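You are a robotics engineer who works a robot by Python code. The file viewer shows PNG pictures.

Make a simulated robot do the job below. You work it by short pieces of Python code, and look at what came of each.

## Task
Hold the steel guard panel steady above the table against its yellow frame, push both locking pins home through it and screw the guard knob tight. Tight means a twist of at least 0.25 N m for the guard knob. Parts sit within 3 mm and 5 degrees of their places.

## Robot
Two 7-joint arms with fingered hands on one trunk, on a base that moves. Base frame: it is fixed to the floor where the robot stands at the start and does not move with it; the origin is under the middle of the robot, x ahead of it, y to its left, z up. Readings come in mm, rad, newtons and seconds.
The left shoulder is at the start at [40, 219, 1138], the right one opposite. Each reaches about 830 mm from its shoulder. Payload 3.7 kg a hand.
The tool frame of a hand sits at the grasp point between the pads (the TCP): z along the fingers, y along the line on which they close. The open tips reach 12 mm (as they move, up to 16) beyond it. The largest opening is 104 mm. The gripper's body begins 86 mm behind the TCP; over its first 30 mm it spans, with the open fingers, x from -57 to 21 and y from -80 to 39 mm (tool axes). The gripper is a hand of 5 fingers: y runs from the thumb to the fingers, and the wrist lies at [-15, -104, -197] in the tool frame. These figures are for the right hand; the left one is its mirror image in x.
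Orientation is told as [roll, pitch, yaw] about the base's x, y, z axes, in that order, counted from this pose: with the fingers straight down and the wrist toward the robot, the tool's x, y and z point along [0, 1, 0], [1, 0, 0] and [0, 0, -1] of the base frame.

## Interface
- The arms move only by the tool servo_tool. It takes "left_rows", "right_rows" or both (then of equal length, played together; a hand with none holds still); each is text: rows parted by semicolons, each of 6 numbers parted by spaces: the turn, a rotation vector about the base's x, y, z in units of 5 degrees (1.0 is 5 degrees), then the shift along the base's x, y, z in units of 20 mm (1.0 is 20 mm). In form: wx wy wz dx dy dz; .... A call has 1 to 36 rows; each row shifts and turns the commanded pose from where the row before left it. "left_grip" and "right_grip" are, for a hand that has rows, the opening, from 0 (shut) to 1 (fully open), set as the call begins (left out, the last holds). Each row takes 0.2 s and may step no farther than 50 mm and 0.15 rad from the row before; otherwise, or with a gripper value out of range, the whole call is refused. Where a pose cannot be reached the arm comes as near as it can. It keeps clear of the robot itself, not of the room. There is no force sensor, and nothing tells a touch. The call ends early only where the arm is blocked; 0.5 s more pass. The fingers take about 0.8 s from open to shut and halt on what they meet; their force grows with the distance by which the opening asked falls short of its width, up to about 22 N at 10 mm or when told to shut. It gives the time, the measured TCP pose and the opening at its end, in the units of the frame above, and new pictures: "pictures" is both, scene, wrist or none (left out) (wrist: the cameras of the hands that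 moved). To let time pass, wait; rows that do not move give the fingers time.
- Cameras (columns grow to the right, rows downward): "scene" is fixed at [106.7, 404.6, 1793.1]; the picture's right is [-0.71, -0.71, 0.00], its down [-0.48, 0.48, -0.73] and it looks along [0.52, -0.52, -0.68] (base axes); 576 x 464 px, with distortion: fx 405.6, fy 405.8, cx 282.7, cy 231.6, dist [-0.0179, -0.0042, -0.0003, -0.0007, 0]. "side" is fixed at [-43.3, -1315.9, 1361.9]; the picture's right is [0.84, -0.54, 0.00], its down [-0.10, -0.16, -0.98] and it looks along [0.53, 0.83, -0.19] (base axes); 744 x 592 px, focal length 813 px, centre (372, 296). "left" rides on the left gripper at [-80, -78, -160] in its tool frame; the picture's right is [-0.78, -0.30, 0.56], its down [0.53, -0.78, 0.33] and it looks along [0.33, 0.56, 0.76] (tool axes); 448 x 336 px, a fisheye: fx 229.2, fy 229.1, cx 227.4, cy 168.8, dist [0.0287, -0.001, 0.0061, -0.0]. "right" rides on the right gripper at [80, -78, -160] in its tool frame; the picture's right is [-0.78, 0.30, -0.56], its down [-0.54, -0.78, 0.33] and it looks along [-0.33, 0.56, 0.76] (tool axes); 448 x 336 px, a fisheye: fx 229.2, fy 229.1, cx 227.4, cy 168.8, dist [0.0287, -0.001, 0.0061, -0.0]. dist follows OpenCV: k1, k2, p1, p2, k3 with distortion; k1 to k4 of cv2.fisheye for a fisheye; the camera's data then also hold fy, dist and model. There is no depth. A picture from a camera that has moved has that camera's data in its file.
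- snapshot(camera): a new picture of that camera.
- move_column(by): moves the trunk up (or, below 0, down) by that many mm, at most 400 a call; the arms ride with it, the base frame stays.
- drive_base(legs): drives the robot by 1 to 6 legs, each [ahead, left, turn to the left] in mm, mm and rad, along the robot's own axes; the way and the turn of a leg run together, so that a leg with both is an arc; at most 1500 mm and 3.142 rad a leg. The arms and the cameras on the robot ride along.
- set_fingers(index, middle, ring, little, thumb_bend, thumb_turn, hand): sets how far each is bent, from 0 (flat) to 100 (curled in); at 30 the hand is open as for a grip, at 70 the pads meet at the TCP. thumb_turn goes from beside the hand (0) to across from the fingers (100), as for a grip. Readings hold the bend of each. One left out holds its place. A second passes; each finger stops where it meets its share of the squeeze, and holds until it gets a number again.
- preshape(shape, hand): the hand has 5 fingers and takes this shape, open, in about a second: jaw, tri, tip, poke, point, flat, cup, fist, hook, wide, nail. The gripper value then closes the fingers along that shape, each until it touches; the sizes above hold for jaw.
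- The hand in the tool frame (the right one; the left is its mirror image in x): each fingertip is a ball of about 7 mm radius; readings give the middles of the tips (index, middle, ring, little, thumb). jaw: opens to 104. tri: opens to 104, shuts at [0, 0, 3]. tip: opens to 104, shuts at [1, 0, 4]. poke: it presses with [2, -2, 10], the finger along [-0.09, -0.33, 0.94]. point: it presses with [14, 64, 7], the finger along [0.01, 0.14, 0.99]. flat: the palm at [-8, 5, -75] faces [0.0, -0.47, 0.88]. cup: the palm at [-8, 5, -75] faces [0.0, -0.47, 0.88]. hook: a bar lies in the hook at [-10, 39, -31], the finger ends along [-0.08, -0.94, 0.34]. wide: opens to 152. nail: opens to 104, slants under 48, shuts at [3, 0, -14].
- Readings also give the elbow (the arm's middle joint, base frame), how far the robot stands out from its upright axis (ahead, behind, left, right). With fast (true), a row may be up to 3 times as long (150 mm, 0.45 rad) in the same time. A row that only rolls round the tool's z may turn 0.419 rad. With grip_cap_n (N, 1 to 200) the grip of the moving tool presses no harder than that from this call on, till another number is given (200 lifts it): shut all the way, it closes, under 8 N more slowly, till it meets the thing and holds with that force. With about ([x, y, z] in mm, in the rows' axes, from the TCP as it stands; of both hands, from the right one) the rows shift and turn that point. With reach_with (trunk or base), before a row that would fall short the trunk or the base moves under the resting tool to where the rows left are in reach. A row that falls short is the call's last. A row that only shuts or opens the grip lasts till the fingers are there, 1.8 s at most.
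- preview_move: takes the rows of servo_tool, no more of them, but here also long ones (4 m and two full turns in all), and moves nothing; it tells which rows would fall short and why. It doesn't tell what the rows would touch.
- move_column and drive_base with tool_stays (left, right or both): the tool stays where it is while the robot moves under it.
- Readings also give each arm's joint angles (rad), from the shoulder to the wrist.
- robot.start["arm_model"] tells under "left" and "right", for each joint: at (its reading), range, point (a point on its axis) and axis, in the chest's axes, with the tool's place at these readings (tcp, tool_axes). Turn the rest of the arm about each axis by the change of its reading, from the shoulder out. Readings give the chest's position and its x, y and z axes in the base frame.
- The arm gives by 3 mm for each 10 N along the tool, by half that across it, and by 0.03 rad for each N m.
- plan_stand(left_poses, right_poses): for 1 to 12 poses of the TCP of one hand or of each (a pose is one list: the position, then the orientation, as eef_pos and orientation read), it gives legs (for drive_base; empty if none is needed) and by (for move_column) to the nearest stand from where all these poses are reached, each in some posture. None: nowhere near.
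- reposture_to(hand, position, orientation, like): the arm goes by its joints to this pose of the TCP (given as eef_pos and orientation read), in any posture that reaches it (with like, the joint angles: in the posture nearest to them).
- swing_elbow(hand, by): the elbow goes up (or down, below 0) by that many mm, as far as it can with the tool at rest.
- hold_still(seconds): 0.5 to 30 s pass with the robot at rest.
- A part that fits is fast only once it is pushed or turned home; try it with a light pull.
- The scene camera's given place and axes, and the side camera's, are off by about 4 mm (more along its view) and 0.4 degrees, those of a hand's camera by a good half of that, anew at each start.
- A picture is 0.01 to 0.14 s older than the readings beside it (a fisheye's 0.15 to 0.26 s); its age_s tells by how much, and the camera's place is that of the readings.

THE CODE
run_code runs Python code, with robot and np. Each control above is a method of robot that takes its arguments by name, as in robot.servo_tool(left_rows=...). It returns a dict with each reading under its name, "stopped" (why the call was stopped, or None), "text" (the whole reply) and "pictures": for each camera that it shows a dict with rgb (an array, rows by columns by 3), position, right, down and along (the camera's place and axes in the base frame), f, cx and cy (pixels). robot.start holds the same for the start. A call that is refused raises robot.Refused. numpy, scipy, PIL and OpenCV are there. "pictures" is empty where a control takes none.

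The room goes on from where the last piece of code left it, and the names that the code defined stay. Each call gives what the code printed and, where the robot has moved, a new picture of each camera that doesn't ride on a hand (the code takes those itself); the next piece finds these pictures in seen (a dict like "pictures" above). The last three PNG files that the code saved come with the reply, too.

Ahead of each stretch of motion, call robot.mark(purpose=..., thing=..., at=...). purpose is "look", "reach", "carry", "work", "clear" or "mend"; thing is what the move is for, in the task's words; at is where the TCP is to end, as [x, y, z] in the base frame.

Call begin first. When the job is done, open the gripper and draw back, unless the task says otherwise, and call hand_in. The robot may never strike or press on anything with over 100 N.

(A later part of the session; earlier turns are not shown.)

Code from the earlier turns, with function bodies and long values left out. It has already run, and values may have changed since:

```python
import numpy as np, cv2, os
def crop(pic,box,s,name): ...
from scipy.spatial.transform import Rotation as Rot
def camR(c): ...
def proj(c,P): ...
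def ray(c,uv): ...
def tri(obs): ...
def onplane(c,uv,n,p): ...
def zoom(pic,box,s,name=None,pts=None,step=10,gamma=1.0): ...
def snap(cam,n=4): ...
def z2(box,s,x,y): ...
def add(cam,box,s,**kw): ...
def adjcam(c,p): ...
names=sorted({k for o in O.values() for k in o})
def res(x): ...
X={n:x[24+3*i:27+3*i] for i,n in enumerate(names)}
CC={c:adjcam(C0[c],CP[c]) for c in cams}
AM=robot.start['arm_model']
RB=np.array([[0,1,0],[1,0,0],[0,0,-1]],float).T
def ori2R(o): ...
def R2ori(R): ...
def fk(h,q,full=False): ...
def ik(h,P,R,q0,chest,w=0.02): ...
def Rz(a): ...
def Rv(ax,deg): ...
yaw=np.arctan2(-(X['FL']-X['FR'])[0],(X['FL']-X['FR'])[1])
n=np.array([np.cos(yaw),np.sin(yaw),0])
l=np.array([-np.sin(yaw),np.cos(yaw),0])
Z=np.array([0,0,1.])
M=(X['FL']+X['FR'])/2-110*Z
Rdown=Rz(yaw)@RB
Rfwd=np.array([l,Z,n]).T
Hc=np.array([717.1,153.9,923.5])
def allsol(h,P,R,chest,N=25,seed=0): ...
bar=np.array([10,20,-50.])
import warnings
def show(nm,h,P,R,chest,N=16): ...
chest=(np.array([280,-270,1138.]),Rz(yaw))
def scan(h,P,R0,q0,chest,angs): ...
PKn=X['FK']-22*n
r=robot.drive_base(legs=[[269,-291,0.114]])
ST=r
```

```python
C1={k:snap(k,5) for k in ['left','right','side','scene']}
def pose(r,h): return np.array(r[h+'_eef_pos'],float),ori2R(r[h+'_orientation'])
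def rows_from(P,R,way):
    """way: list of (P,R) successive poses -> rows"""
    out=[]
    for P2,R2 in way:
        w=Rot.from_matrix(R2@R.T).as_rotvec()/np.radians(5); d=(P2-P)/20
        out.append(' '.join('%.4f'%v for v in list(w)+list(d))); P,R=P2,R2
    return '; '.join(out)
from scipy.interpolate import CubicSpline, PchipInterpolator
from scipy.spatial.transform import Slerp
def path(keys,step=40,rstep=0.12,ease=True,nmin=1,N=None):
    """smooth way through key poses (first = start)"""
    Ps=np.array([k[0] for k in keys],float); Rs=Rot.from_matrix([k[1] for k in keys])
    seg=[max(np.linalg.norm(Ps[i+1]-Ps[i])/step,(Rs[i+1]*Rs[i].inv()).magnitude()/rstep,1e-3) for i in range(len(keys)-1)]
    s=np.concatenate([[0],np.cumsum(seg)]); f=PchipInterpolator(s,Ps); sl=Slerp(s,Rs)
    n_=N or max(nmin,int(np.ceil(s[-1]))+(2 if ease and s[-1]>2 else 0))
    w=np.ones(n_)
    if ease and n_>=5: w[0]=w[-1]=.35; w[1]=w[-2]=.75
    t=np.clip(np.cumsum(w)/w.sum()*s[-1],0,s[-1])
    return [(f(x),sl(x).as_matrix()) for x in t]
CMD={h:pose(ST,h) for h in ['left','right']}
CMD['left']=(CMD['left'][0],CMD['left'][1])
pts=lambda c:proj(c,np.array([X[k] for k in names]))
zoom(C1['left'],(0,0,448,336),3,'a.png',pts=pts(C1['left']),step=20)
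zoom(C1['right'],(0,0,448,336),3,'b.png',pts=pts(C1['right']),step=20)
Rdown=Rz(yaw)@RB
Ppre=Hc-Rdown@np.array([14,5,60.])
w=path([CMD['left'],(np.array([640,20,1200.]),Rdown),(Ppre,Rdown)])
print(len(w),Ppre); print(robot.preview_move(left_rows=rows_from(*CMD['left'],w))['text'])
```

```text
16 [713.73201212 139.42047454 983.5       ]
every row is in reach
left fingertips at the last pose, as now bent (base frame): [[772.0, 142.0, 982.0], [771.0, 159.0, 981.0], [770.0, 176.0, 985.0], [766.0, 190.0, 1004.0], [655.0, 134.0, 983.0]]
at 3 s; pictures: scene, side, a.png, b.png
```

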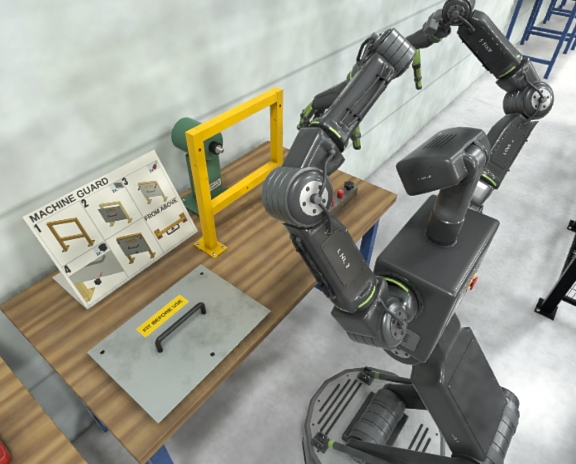

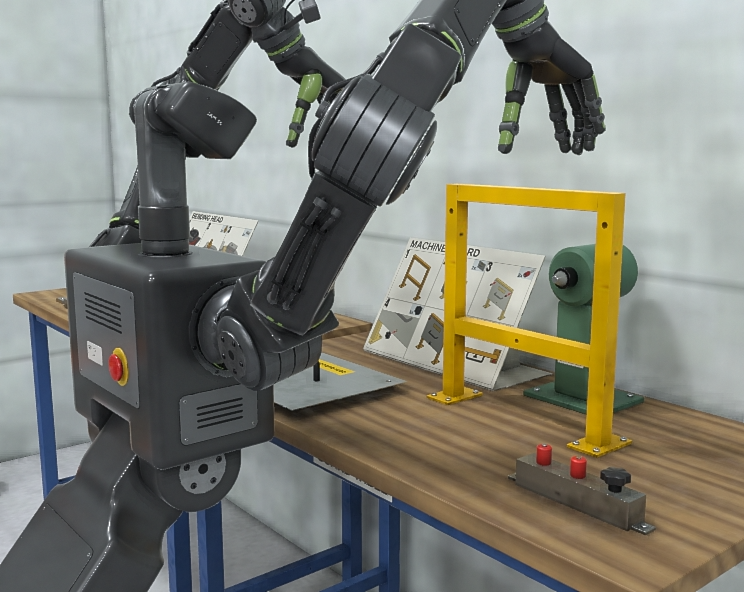

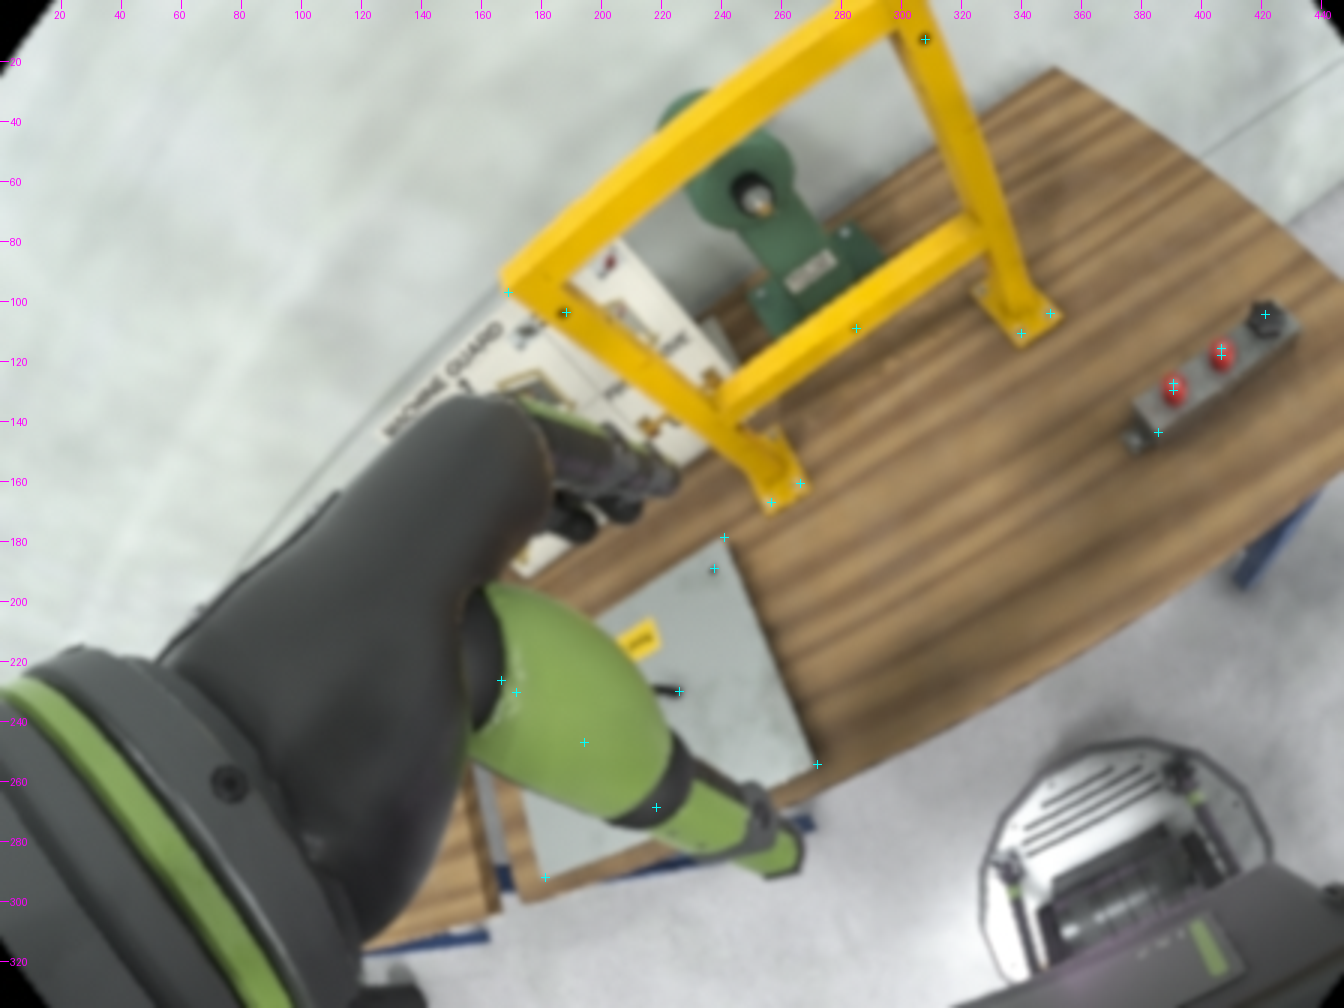

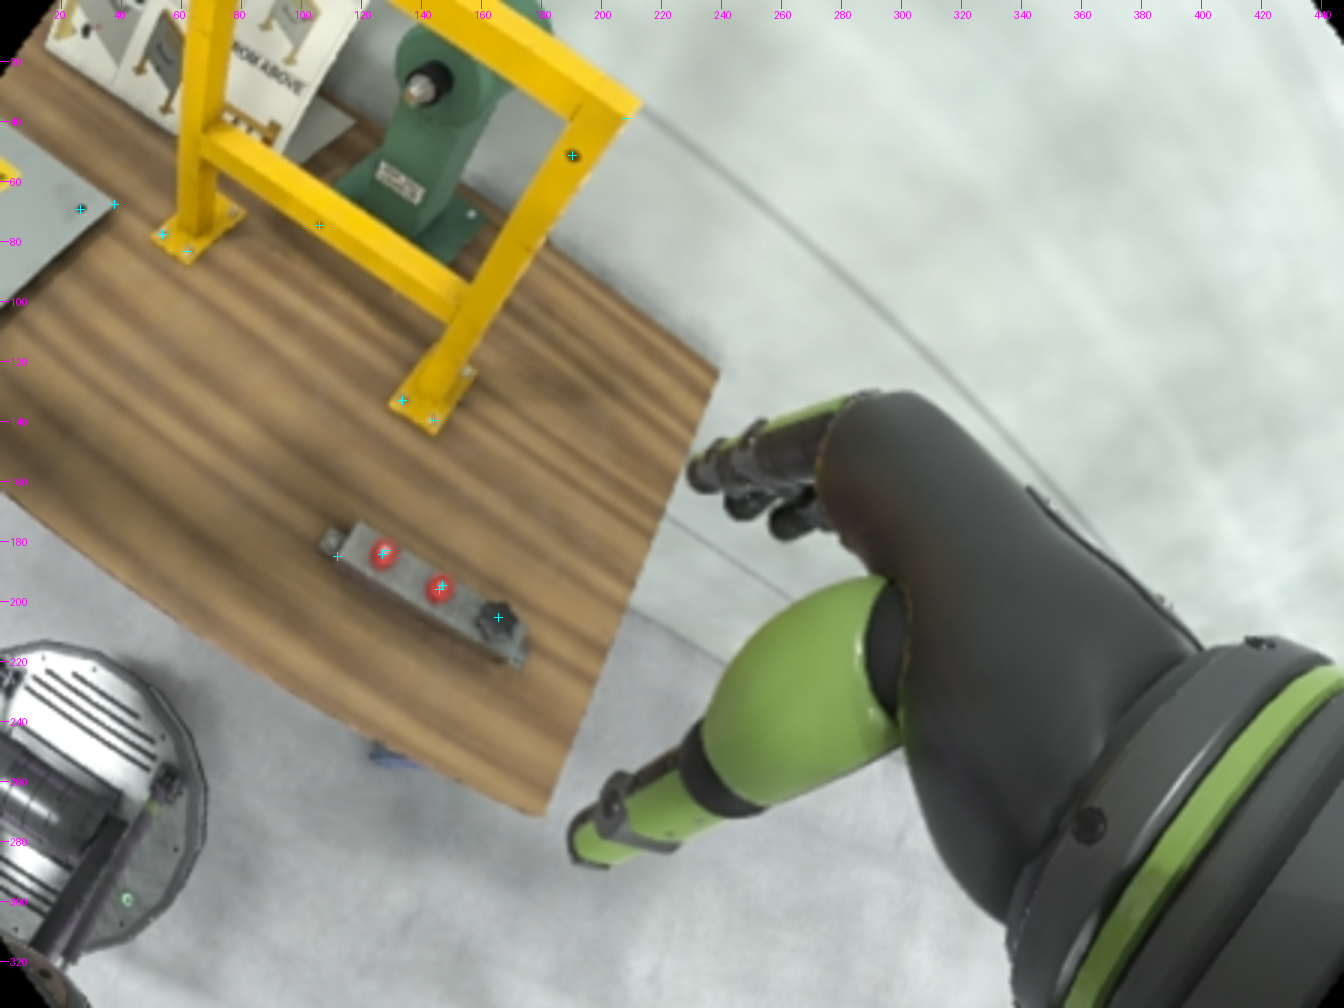

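```python
def brief(r,h):
    print(h,'t',r['clock'],'stop',r['stopped'],'pos',r[h+'_eef_pos'],'ori',r[h+'_orientation'],'open',r[h+'_opening'],r[h+'_shape'])
    print('   bend',r[h+'_bend'],'tips',r[h+'_fingertips']); print('   q',r[h+'_joint angles'],'elbow',r[h+'_elbow'],'chest',r['chest position'])
    P,R=pose(r,h); print('   err',(P-CMD[h][0]).round(1),np.degrees(Rot.from_matrix(R@CMD[h][1].T).as_rotvec()).round(2))
def go(left=None,right=None,show=True,**kw):
    global ST
    a={}
    if left is not None: a['left_rows']=rows_from(*CMD['left'],left)
    if right is not None: a['right_rows']=rows_from(*CMD['right'],right)
    r=robot.servo_tool(**a,**kw); ST=r
    for h,w in (('left',left),('right',right)):
        if w is not None:
            CMD[h]=w[-1]
            if show: brief(r,h)
    if r['stopped']: print('STOPPED',r['text'])
    return r
robot.mark(purpose='reach',thing='steel guard panel handle',at=list(Ppre.round(0)))
r=robot.preshape(shape='hook',hand='left'); brief(r,'left')
r=go(left=w)
C2={k:snap(k,3) for k in ['left','scene','side']}
zoom(C2['left'],(0,0,448,336),3,'a.png',pts=pts(C2['left']),step=20)
zoom(C2['scene'],(90,200,300,400),5,'b.png',gamma=.7)
```

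```text
left t 4.7 stop None pos [575.9, -225.9, 1359.1] ori [0.002, 0.0, 0.114] open 39.8 hook
   bend [58.0, 50.0, 55.0, 62.0, 74.0, 16.0] tips [[-7.9, 34.0, -15.8], [10.3, 39.1, -9.3], [28.3, 32.8, -12.9], [47.4, 24.9, -27.7], [-50.3, 49.0, -42.0]]
   q [2.615, 0.272, -1.304, 1.452, 1.937, -1.967, 1.306] elbow [445.3, 28.7, 1408.1] chest [286.0, -276.7, 1137.0]
   err [-0.5  0.3  0.1] [0. 0. 0.]
left t 8.9 stop None pos [712.1, 140.0, 985.5] ori [0.0, 0.0, 0.114] open 39.7 hook
   bend [59.0, 53.0, 58.0, 68.0, 76.0, 14.0] tips [[-7.3, 32.7, -16.1], [10.2, 37.7, -9.3], [27.7, 31.2, -16.1], [46.9, 20.6, -29.6], [-50.1, 48.1, -41.6]]
   q [1.93, 1.386, -1.815, 1.99, 1.286, -1.119, 0.675] elbow [341.2, 261.9, 1161.6] chest [286.1, -274.8, 1137.7]
   err [-1.6  0.6  2. ] [ 0.    0.   -0.03]
at 9 s; pictures: scene, side, a.png, b.png
```

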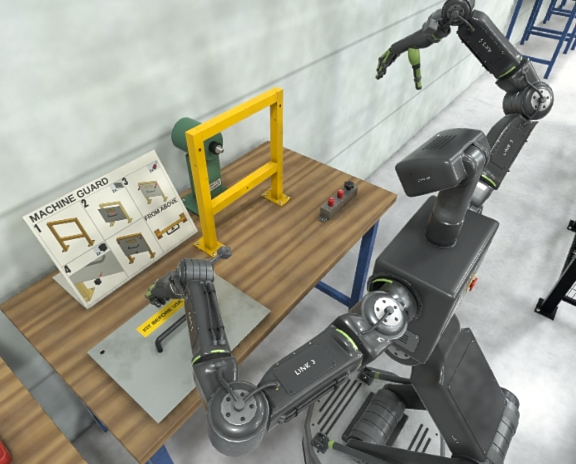

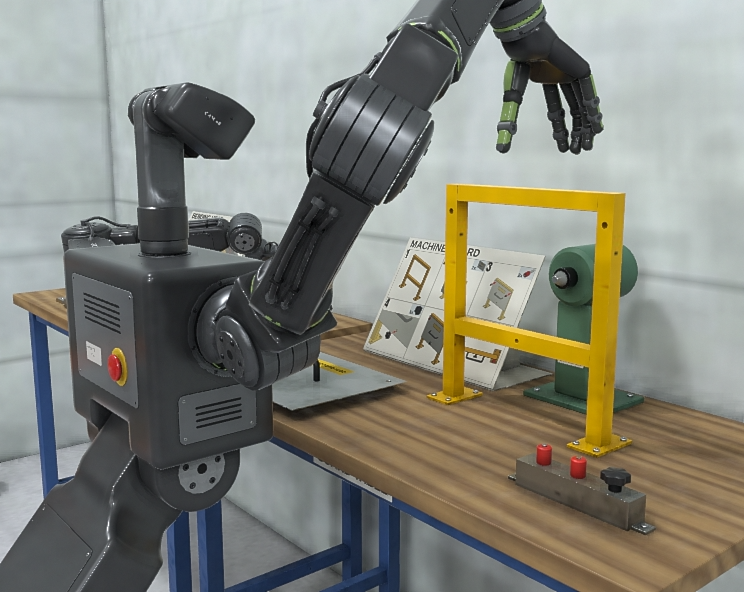

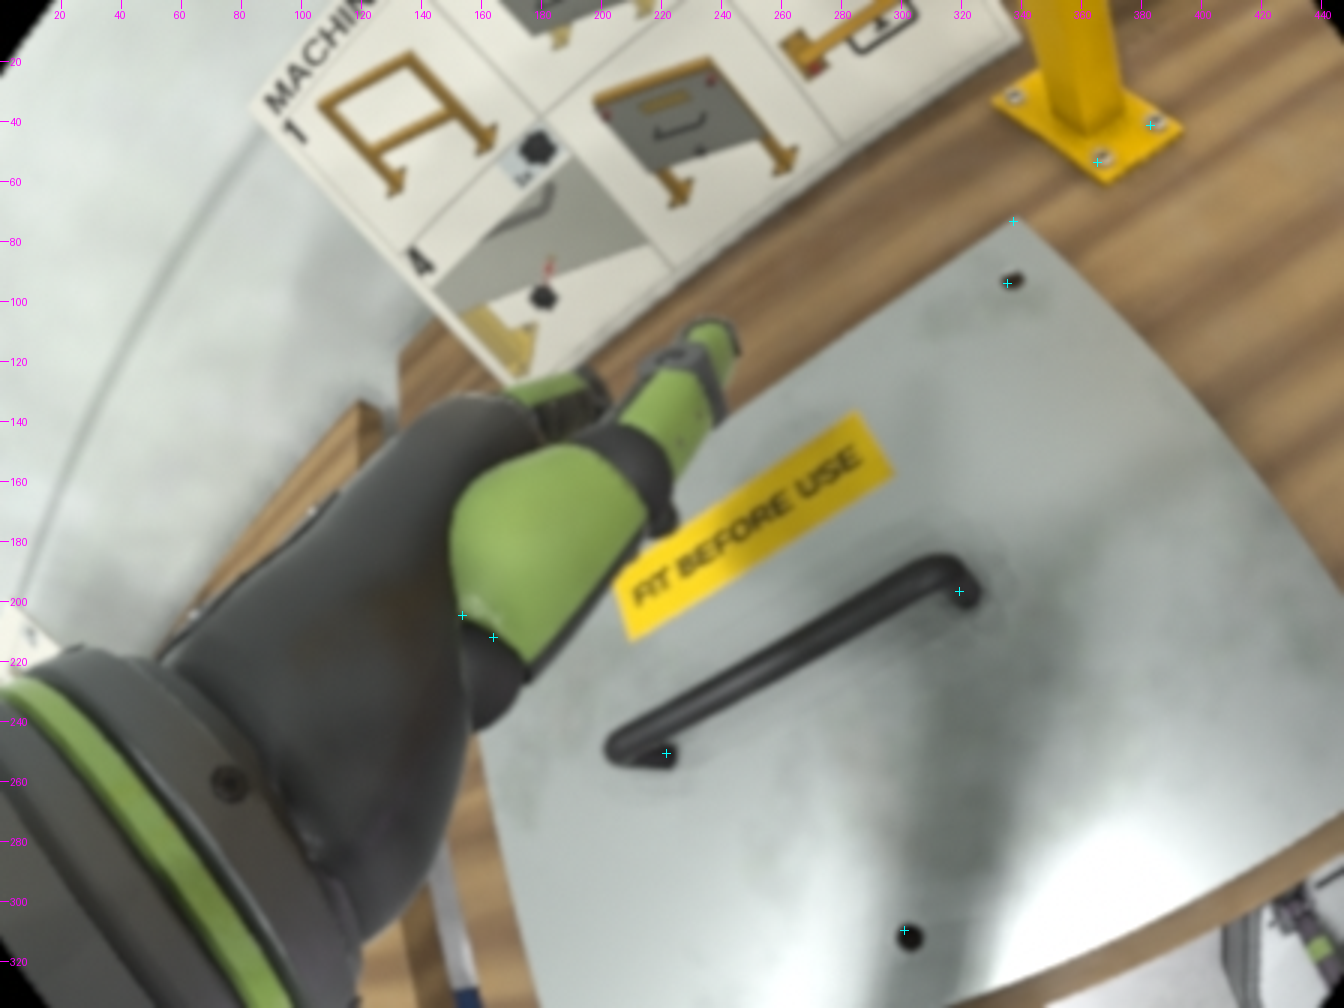

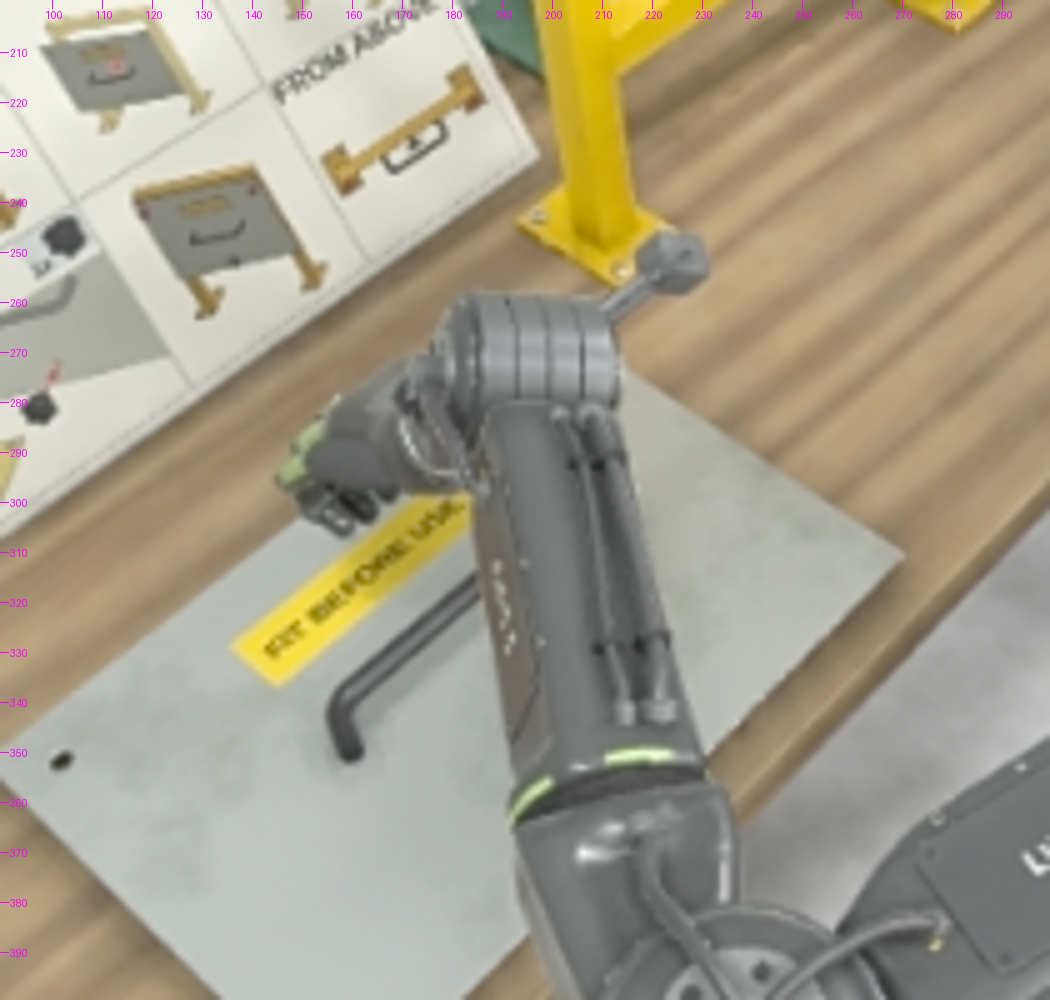

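```python
r=robot.set_fingers(thumb_bend=8,thumb_turn=100,little=35,hand='left'); ST=r; brief(r,'left')
C2={k:snap(k,3) for k in ['left']}
c=C2['left']
bp=[Hc+l*s for s in np.linspace(-60,60,5)]
zoom(c,(140,80,400,336),4,'a.png',pts=proj(c,bp),step=20)
```

```text
left t 10.2 stop None pos [712.1, 139.9, 985.6] ori [0.0, 0.0, 0.114] open 76.4 fingers
   bend [59.0, 53.0, 58.0, 71.0, 33.0, 29.0] tips [[-7.3, 32.7, -16.1], [10.2, 37.7, -9.3], [27.7, 31.2, -16.1], [43.8, 13.5, -23.1], [-84.0, -18.6, -27.5]]
   q [1.93, 1.386, -1.815, 1.99, 1.286, -1.119, 0.675] elbow [341.2, 261.9, 1161.6] chest [286.1, -274.8, 1137.7]
   err [-1.6  0.5  2.1] [ 0.    0.   -0.03]
at 10 s; pictures: scene, side, a.png
```

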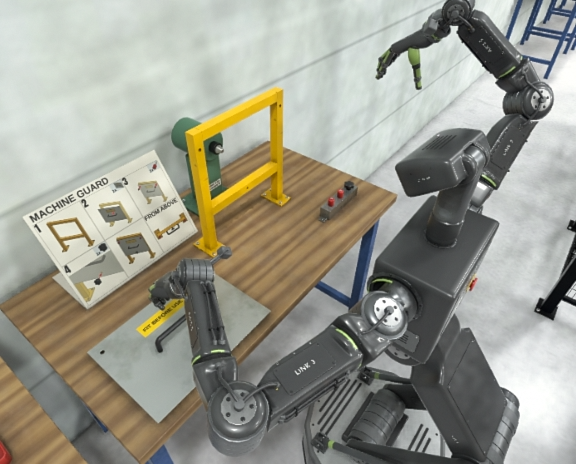

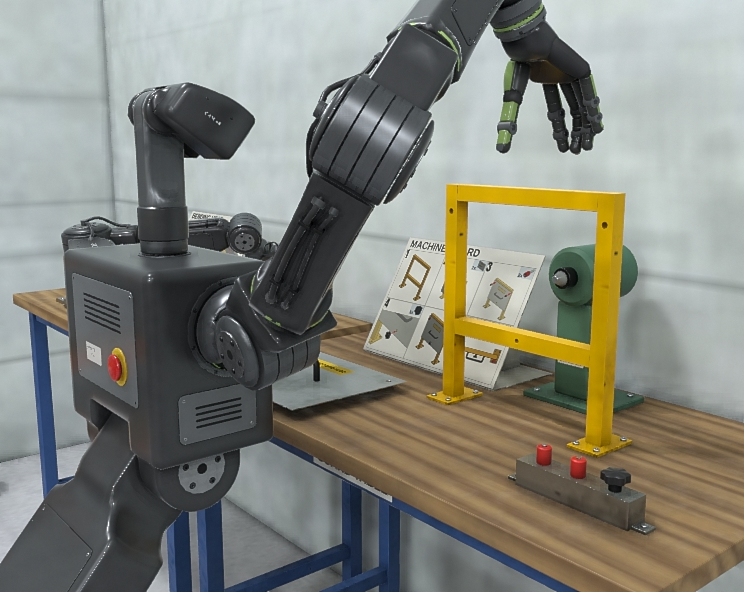

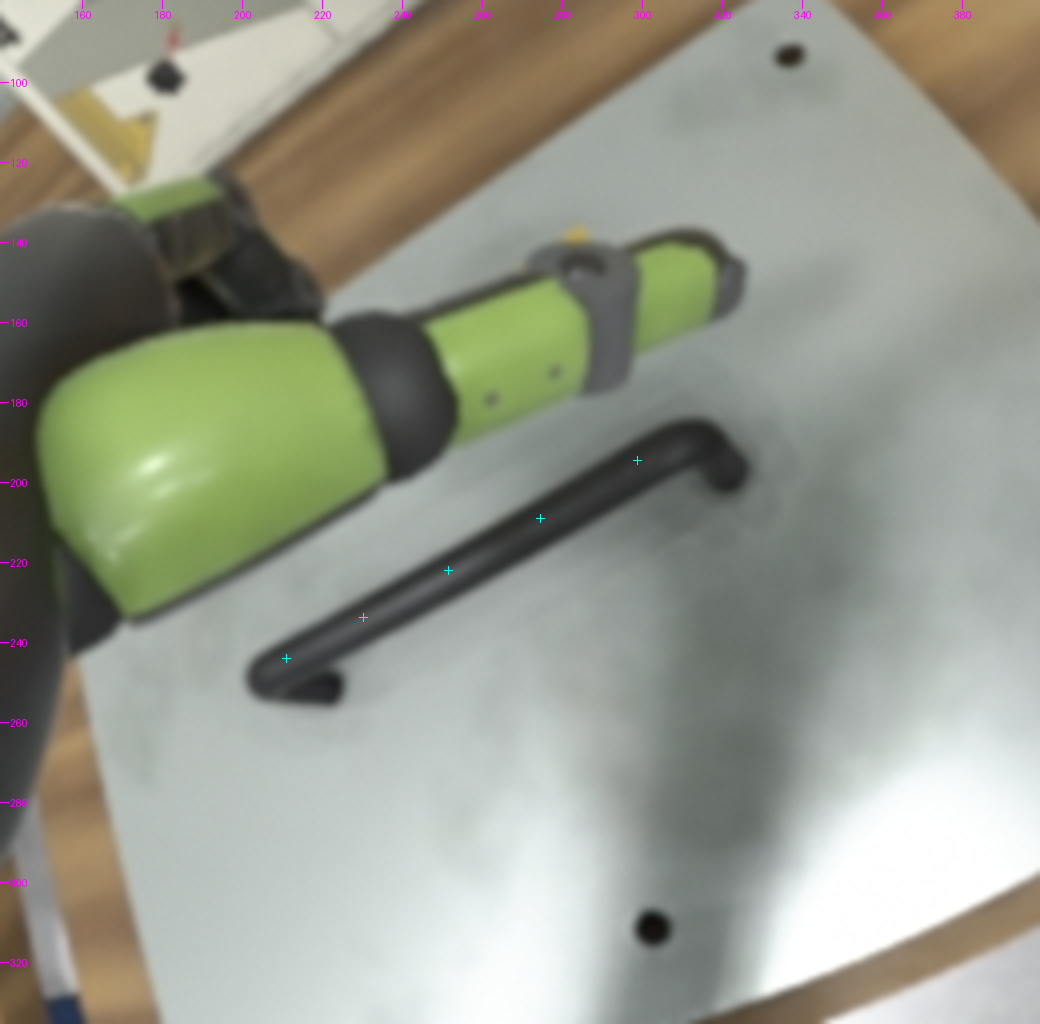

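```python
print(r['text'])
r=robot.hold_still(seconds=0.5); brief(r,'left')
```

```text
clock: 10.2
left_eef_pos: [712.1, 139.9, 985.6]
left_orientation: [0.0, 0.0, 0.114]
left_opening: 76.4
left_shape: fingers
left_bend: [59.0, 53.0, 58.0, 71.0, 33.0, 29.0]
left_fingertips: [[-7.3, 32.7, -16.1], [10.2, 37.7, -9.3], [27.7, 31.2, -16.1], [43.8, 13.5, -23.1], [-84.0, -18.6, -27.5]]
left_joint angles: [1.93, 1.386, -1.815, 1.99, 1.286, -1.119, 0.675]
left_elbow: [341.2, 261.9, 1161.6]
right_eef_pos: [653.1, -602.4, 1355.5]
right_orientation: [0.002, -0.001, 0.116]
right_opening: 103.5
right_shape: jaw
right_bend: [30.0, 30.0, 30.0, 30.0, 30.0, 97.0]
right_fingertips: [[5.8, 57.5, 2.8], [-10.8, 59.1, 4.2], [-27.8, 59.3, -0.7], [-42.7, 56.9, -19.6], [-0.4, -59.5, 2.6]]
right_joint angles: [0.209, 2.327, 0.536, 1.454, -0.899, 1.616, -2.875]
right_elbow: [345.2, -713.7, 1360.8]
trunk travel left (down, up): [-375.0, 96.0]
robot x, y, heading: [287.0, -276.9, 0.109]
stands out: [549.0, 361.0, 595.0, 517.0]
chest position: [286.1, -274.8, 1137.7]
chest axes: [[0.9935, 0.1136, -0.0003], [-0.1136, 0.9935, -0.0003], [0.0003, 0.0003, 1.0]]
left t 10.7 stop None pos [712.1, 139.9, 985.6] ori [0.0, 0.0, 0.114] open 107.1 fingers
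   bend [59.0, 53.0, 58.0, 68.0, 17.0, 41.0] tips [[-7.3, 32.7, -16.1], [10.2, 37.7, -9.3], [27.7, 31.2, -16.1], [45.6, 15.9, -19.8], [-78.6, -65.0, -33.8]]
   q [1.93, 1.386, -1.815, 1.99, 1.288, -1.119, 0.675] elbow [341.2, 261.9, 1161.6] chest [286.1, -274.8, 1137.7]
   err [-1.6  0.5  2.1] [ 0.    0.   -0.03]
at 11 s; pictures: scene, side
```

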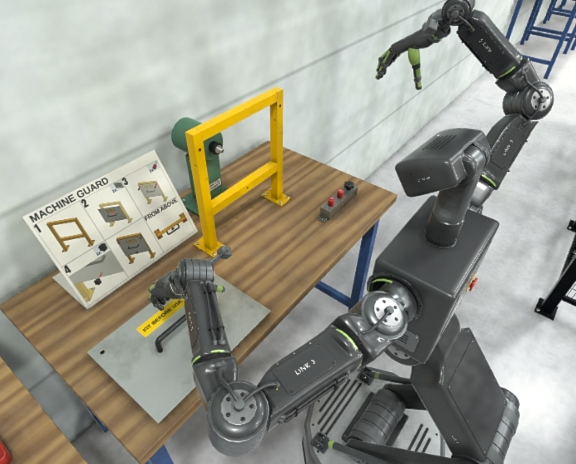

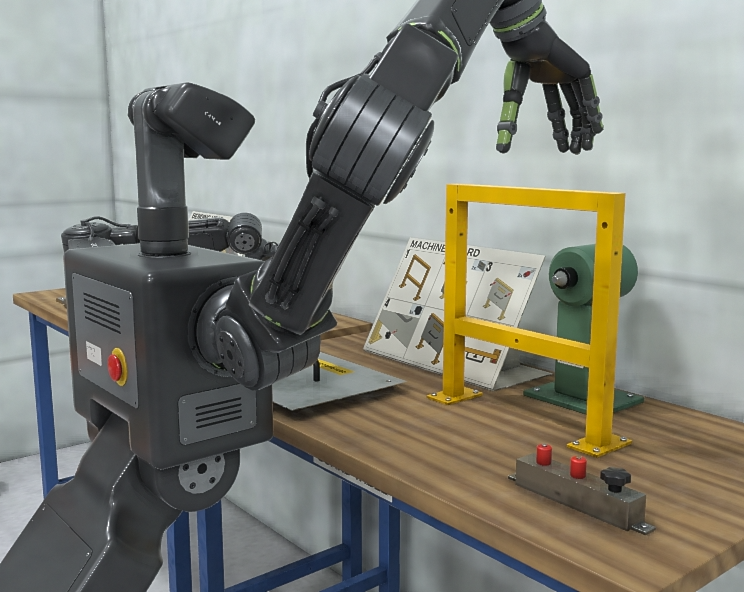

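```python
Hc2=Hc+np.array([-0.3,-1.5,0])
P1=Hc2-Rdown@np.array([10.5,8,20.])
robot.mark(purpose='reach',thing='steel guard panel handle',at=list((Hc2-Rdown@np.array([10.5,10,-39.])).round(0)))
r=go(left=path([CMD['left'],(P1,Rdown)],N=7))
c=snap('left',3)
zoom(c,(100,40,448,336),3.5,'a.png',pts=proj(c,bp),step=20)
```

```text
left t 12.6 stop None pos [709.6, 142.6, 943.8] ori [0.0, 0.0, 0.114] open 92.6 fingers
   bend [59.0, 53.0, 58.0, 52.0, 13.0, 95.0] tips [[-7.3, 32.7, -16.1], [10.2, 37.7, -9.3], [27.7, 31.2, -16.1], [59.8, 27.4, -14.0], [-1.7, -73.9, -3.7]]
   q [1.841, 1.405, -1.85, 2.007, 1.199, -1.023, 0.716] elbow [337.3, 263.2, 1151.6] chest [286.1, -274.8, 1137.7]
   err [-0.5  1.5  0.3] [ 0.    0.   -0.03]
at 13 s; pictures: scene, side, a.png
```

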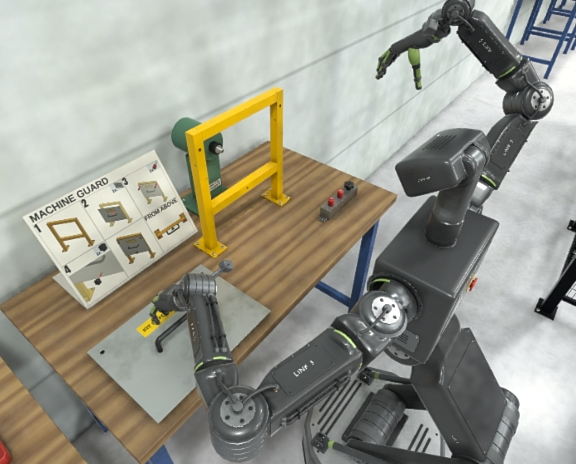

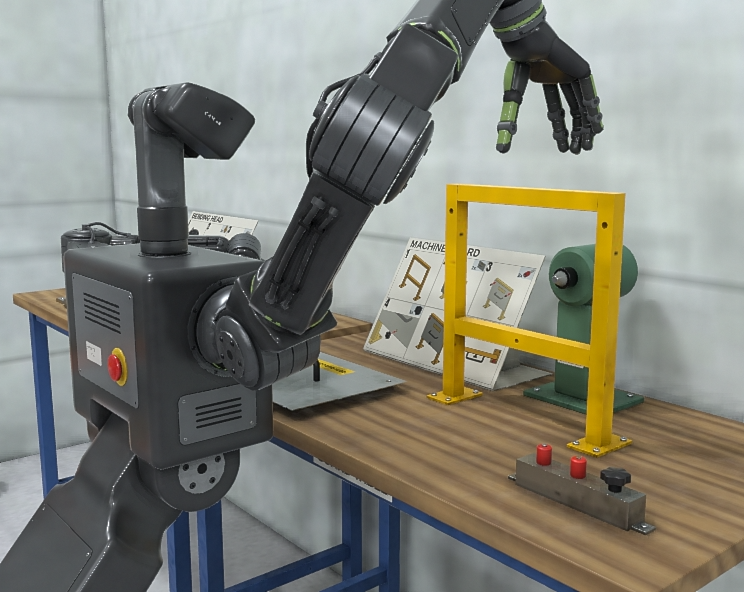

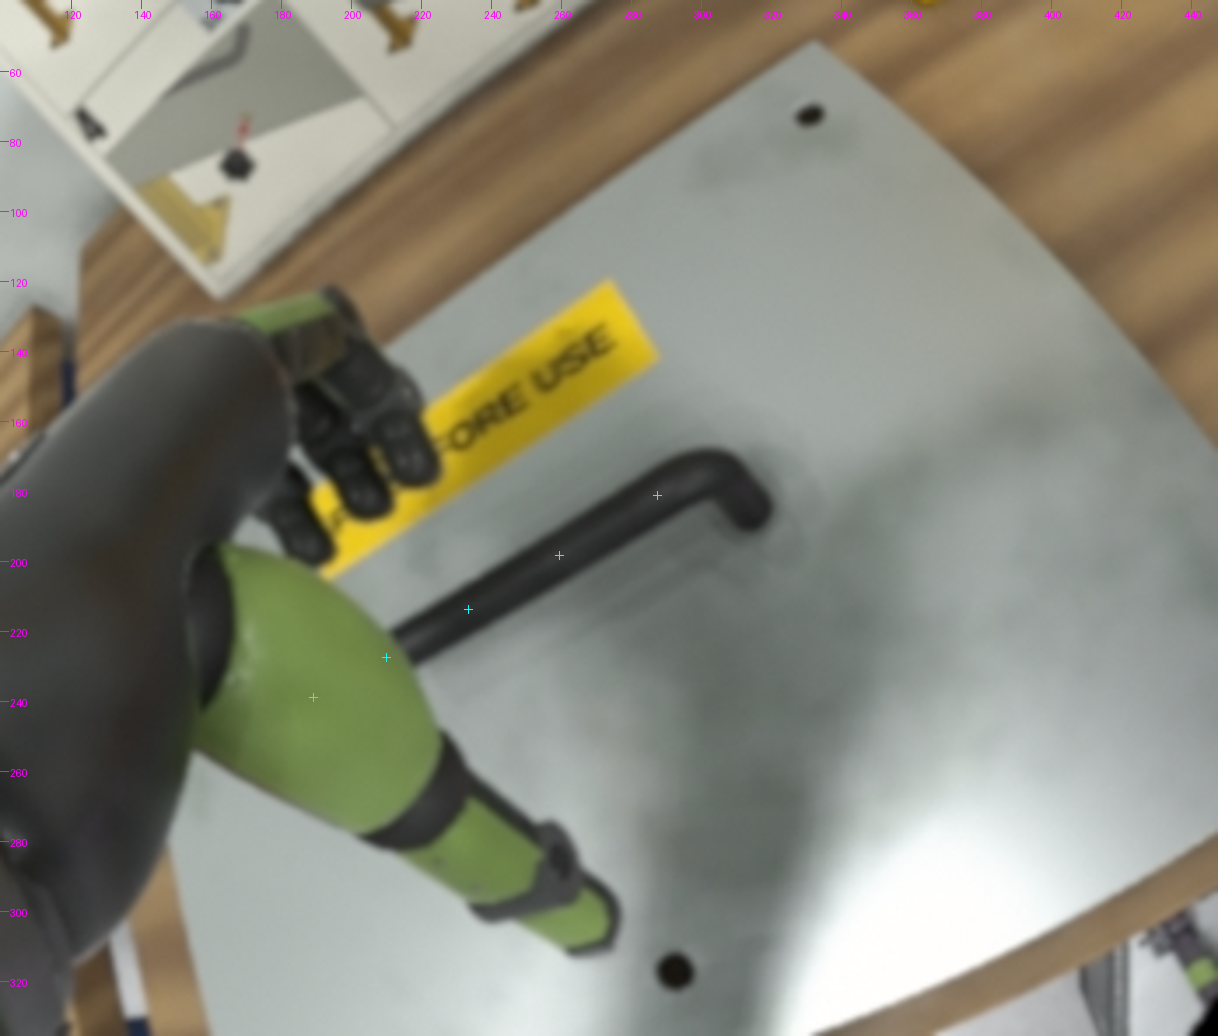

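```python
Rg=Rv(l,3)@Rdown
Pg=Hc2-Rg@np.array([10.5,12,-28.])
r=go(left=path([CMD['left'],(Pg,Rg)],N=6))
r=robot.set_fingers(index=100,middle=100,ring=100,hand='left'); ST=r; brief(r,'left')
c=snap('left',3)
zoom(c,(100,20,448,336),3.5,'a.png',pts=proj(c,bp),step=20)
```

```text
left t 14.3 stop None pos [704.6, 141.9, 898.4] ori [-0.002, 0.049, 0.115] open 93.3 fingers
   bend [59.0, 53.0, 58.0, 42.0, 11.0, 95.0] tips [[-7.3, 32.7, -16.1], [10.2, 37.7, -9.3], [27.7, 31.2, -16.1], [65.3, 37.6, -14.2], [-2.5, -75.3, -5.6]]
   q [1.744, 1.384, -1.887, 1.983, 1.143, -0.951, 0.752] elbow [343.5, 262.7, 1144.2] chest [286.1, -274.8, 1137.7]
   err [-0.   1.5  2.2] [-0.09 -0.2   0.04]
left t 15.6 stop None pos [704.4, 143.8, 891.6] ori [-0.004, 0.064, 0.113] open 72.0 fingers
   bend [77.0, 77.0, 75.0, 39.0, 10.0, 95.0] tips [[-8.0, 10.8, -22.2], [10.9, 7.5, -20.4], [26.6, 8.8, -22.5], [63.8, 42.8, -14.4], [-2.5, -75.3, -5.6]]
   q [1.738, 1.381, -1.894, 1.976, 1.15, -0.946, 0.747] elbow [342.7, 261.0, 1143.3] chest [288.4, -273.1, 1137.2]
   err [-0.2  3.4 -4.6] [-0.3   0.64 -0.07]
at 16 s; pictures: scene, side, a.png
```

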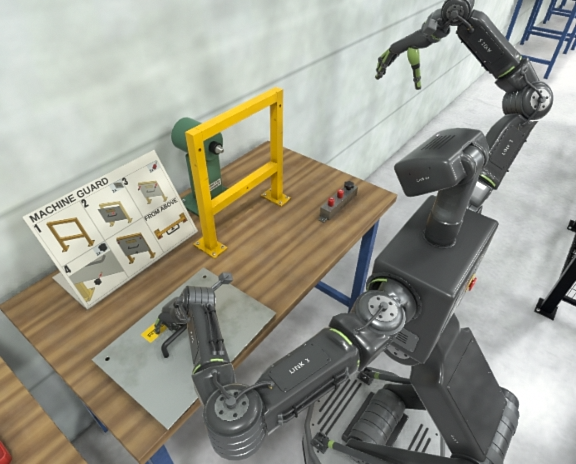

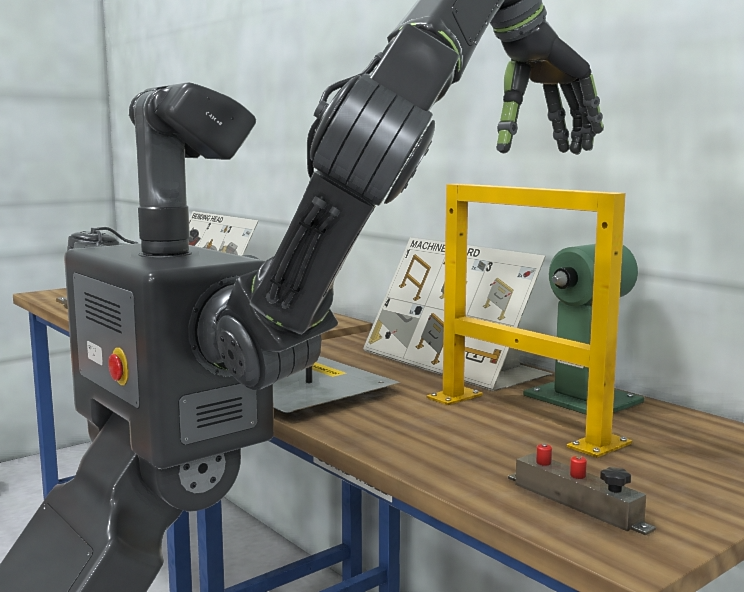

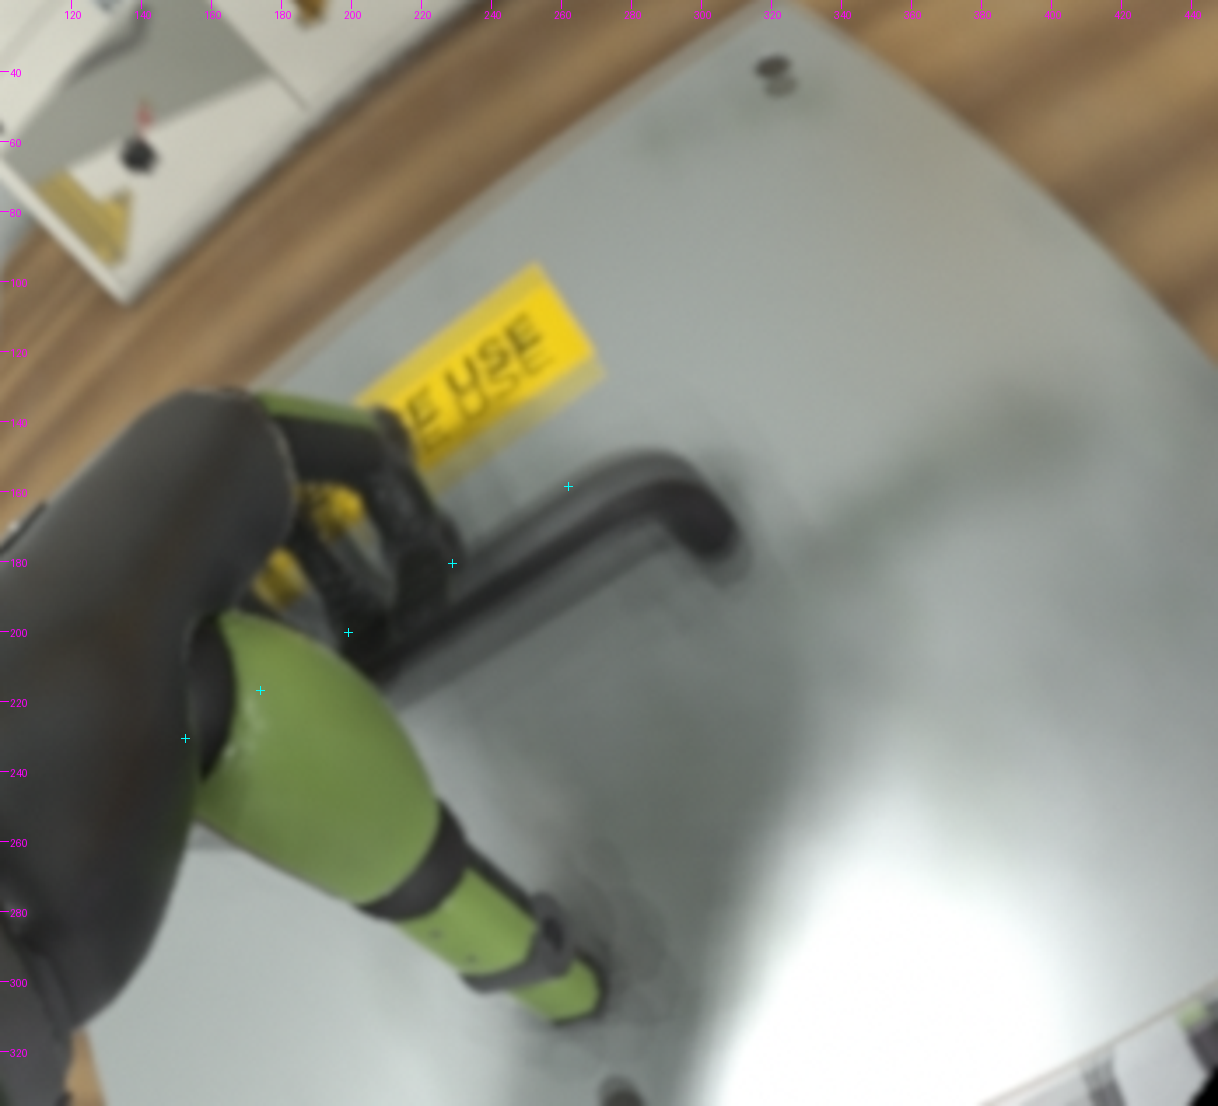

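```python
c=snap('left',1); sc=snap('scene',1); sd=snap('side',1)
zoom(c,(100,0,448,336),3.5,'a.png',pts=proj(c,bp),step=20)
zoom(sc,(80,255,290,440),5,'b.png')
zoom(sd,(265,335,415,425),7,'c.png')
print(c['position'],c['age_s'])
print(robot.preview_move(left_rows='0 0 0 0 0 0')['text'])
```

```text
[ 647.1   55.2 1060.9] 0.229
every row is in reach
left fingertips at the last pose, as now bent (base frame): [[712.0, 136.0, 924.0], [709.0, 152.0, 922.0], [706.0, 169.0, 924.0], [740.0, 206.0, 909.0], [631.0, 131.0, 906.0]]
at 16 s; pictures: scene, side, a.png, b.png, c.png
```

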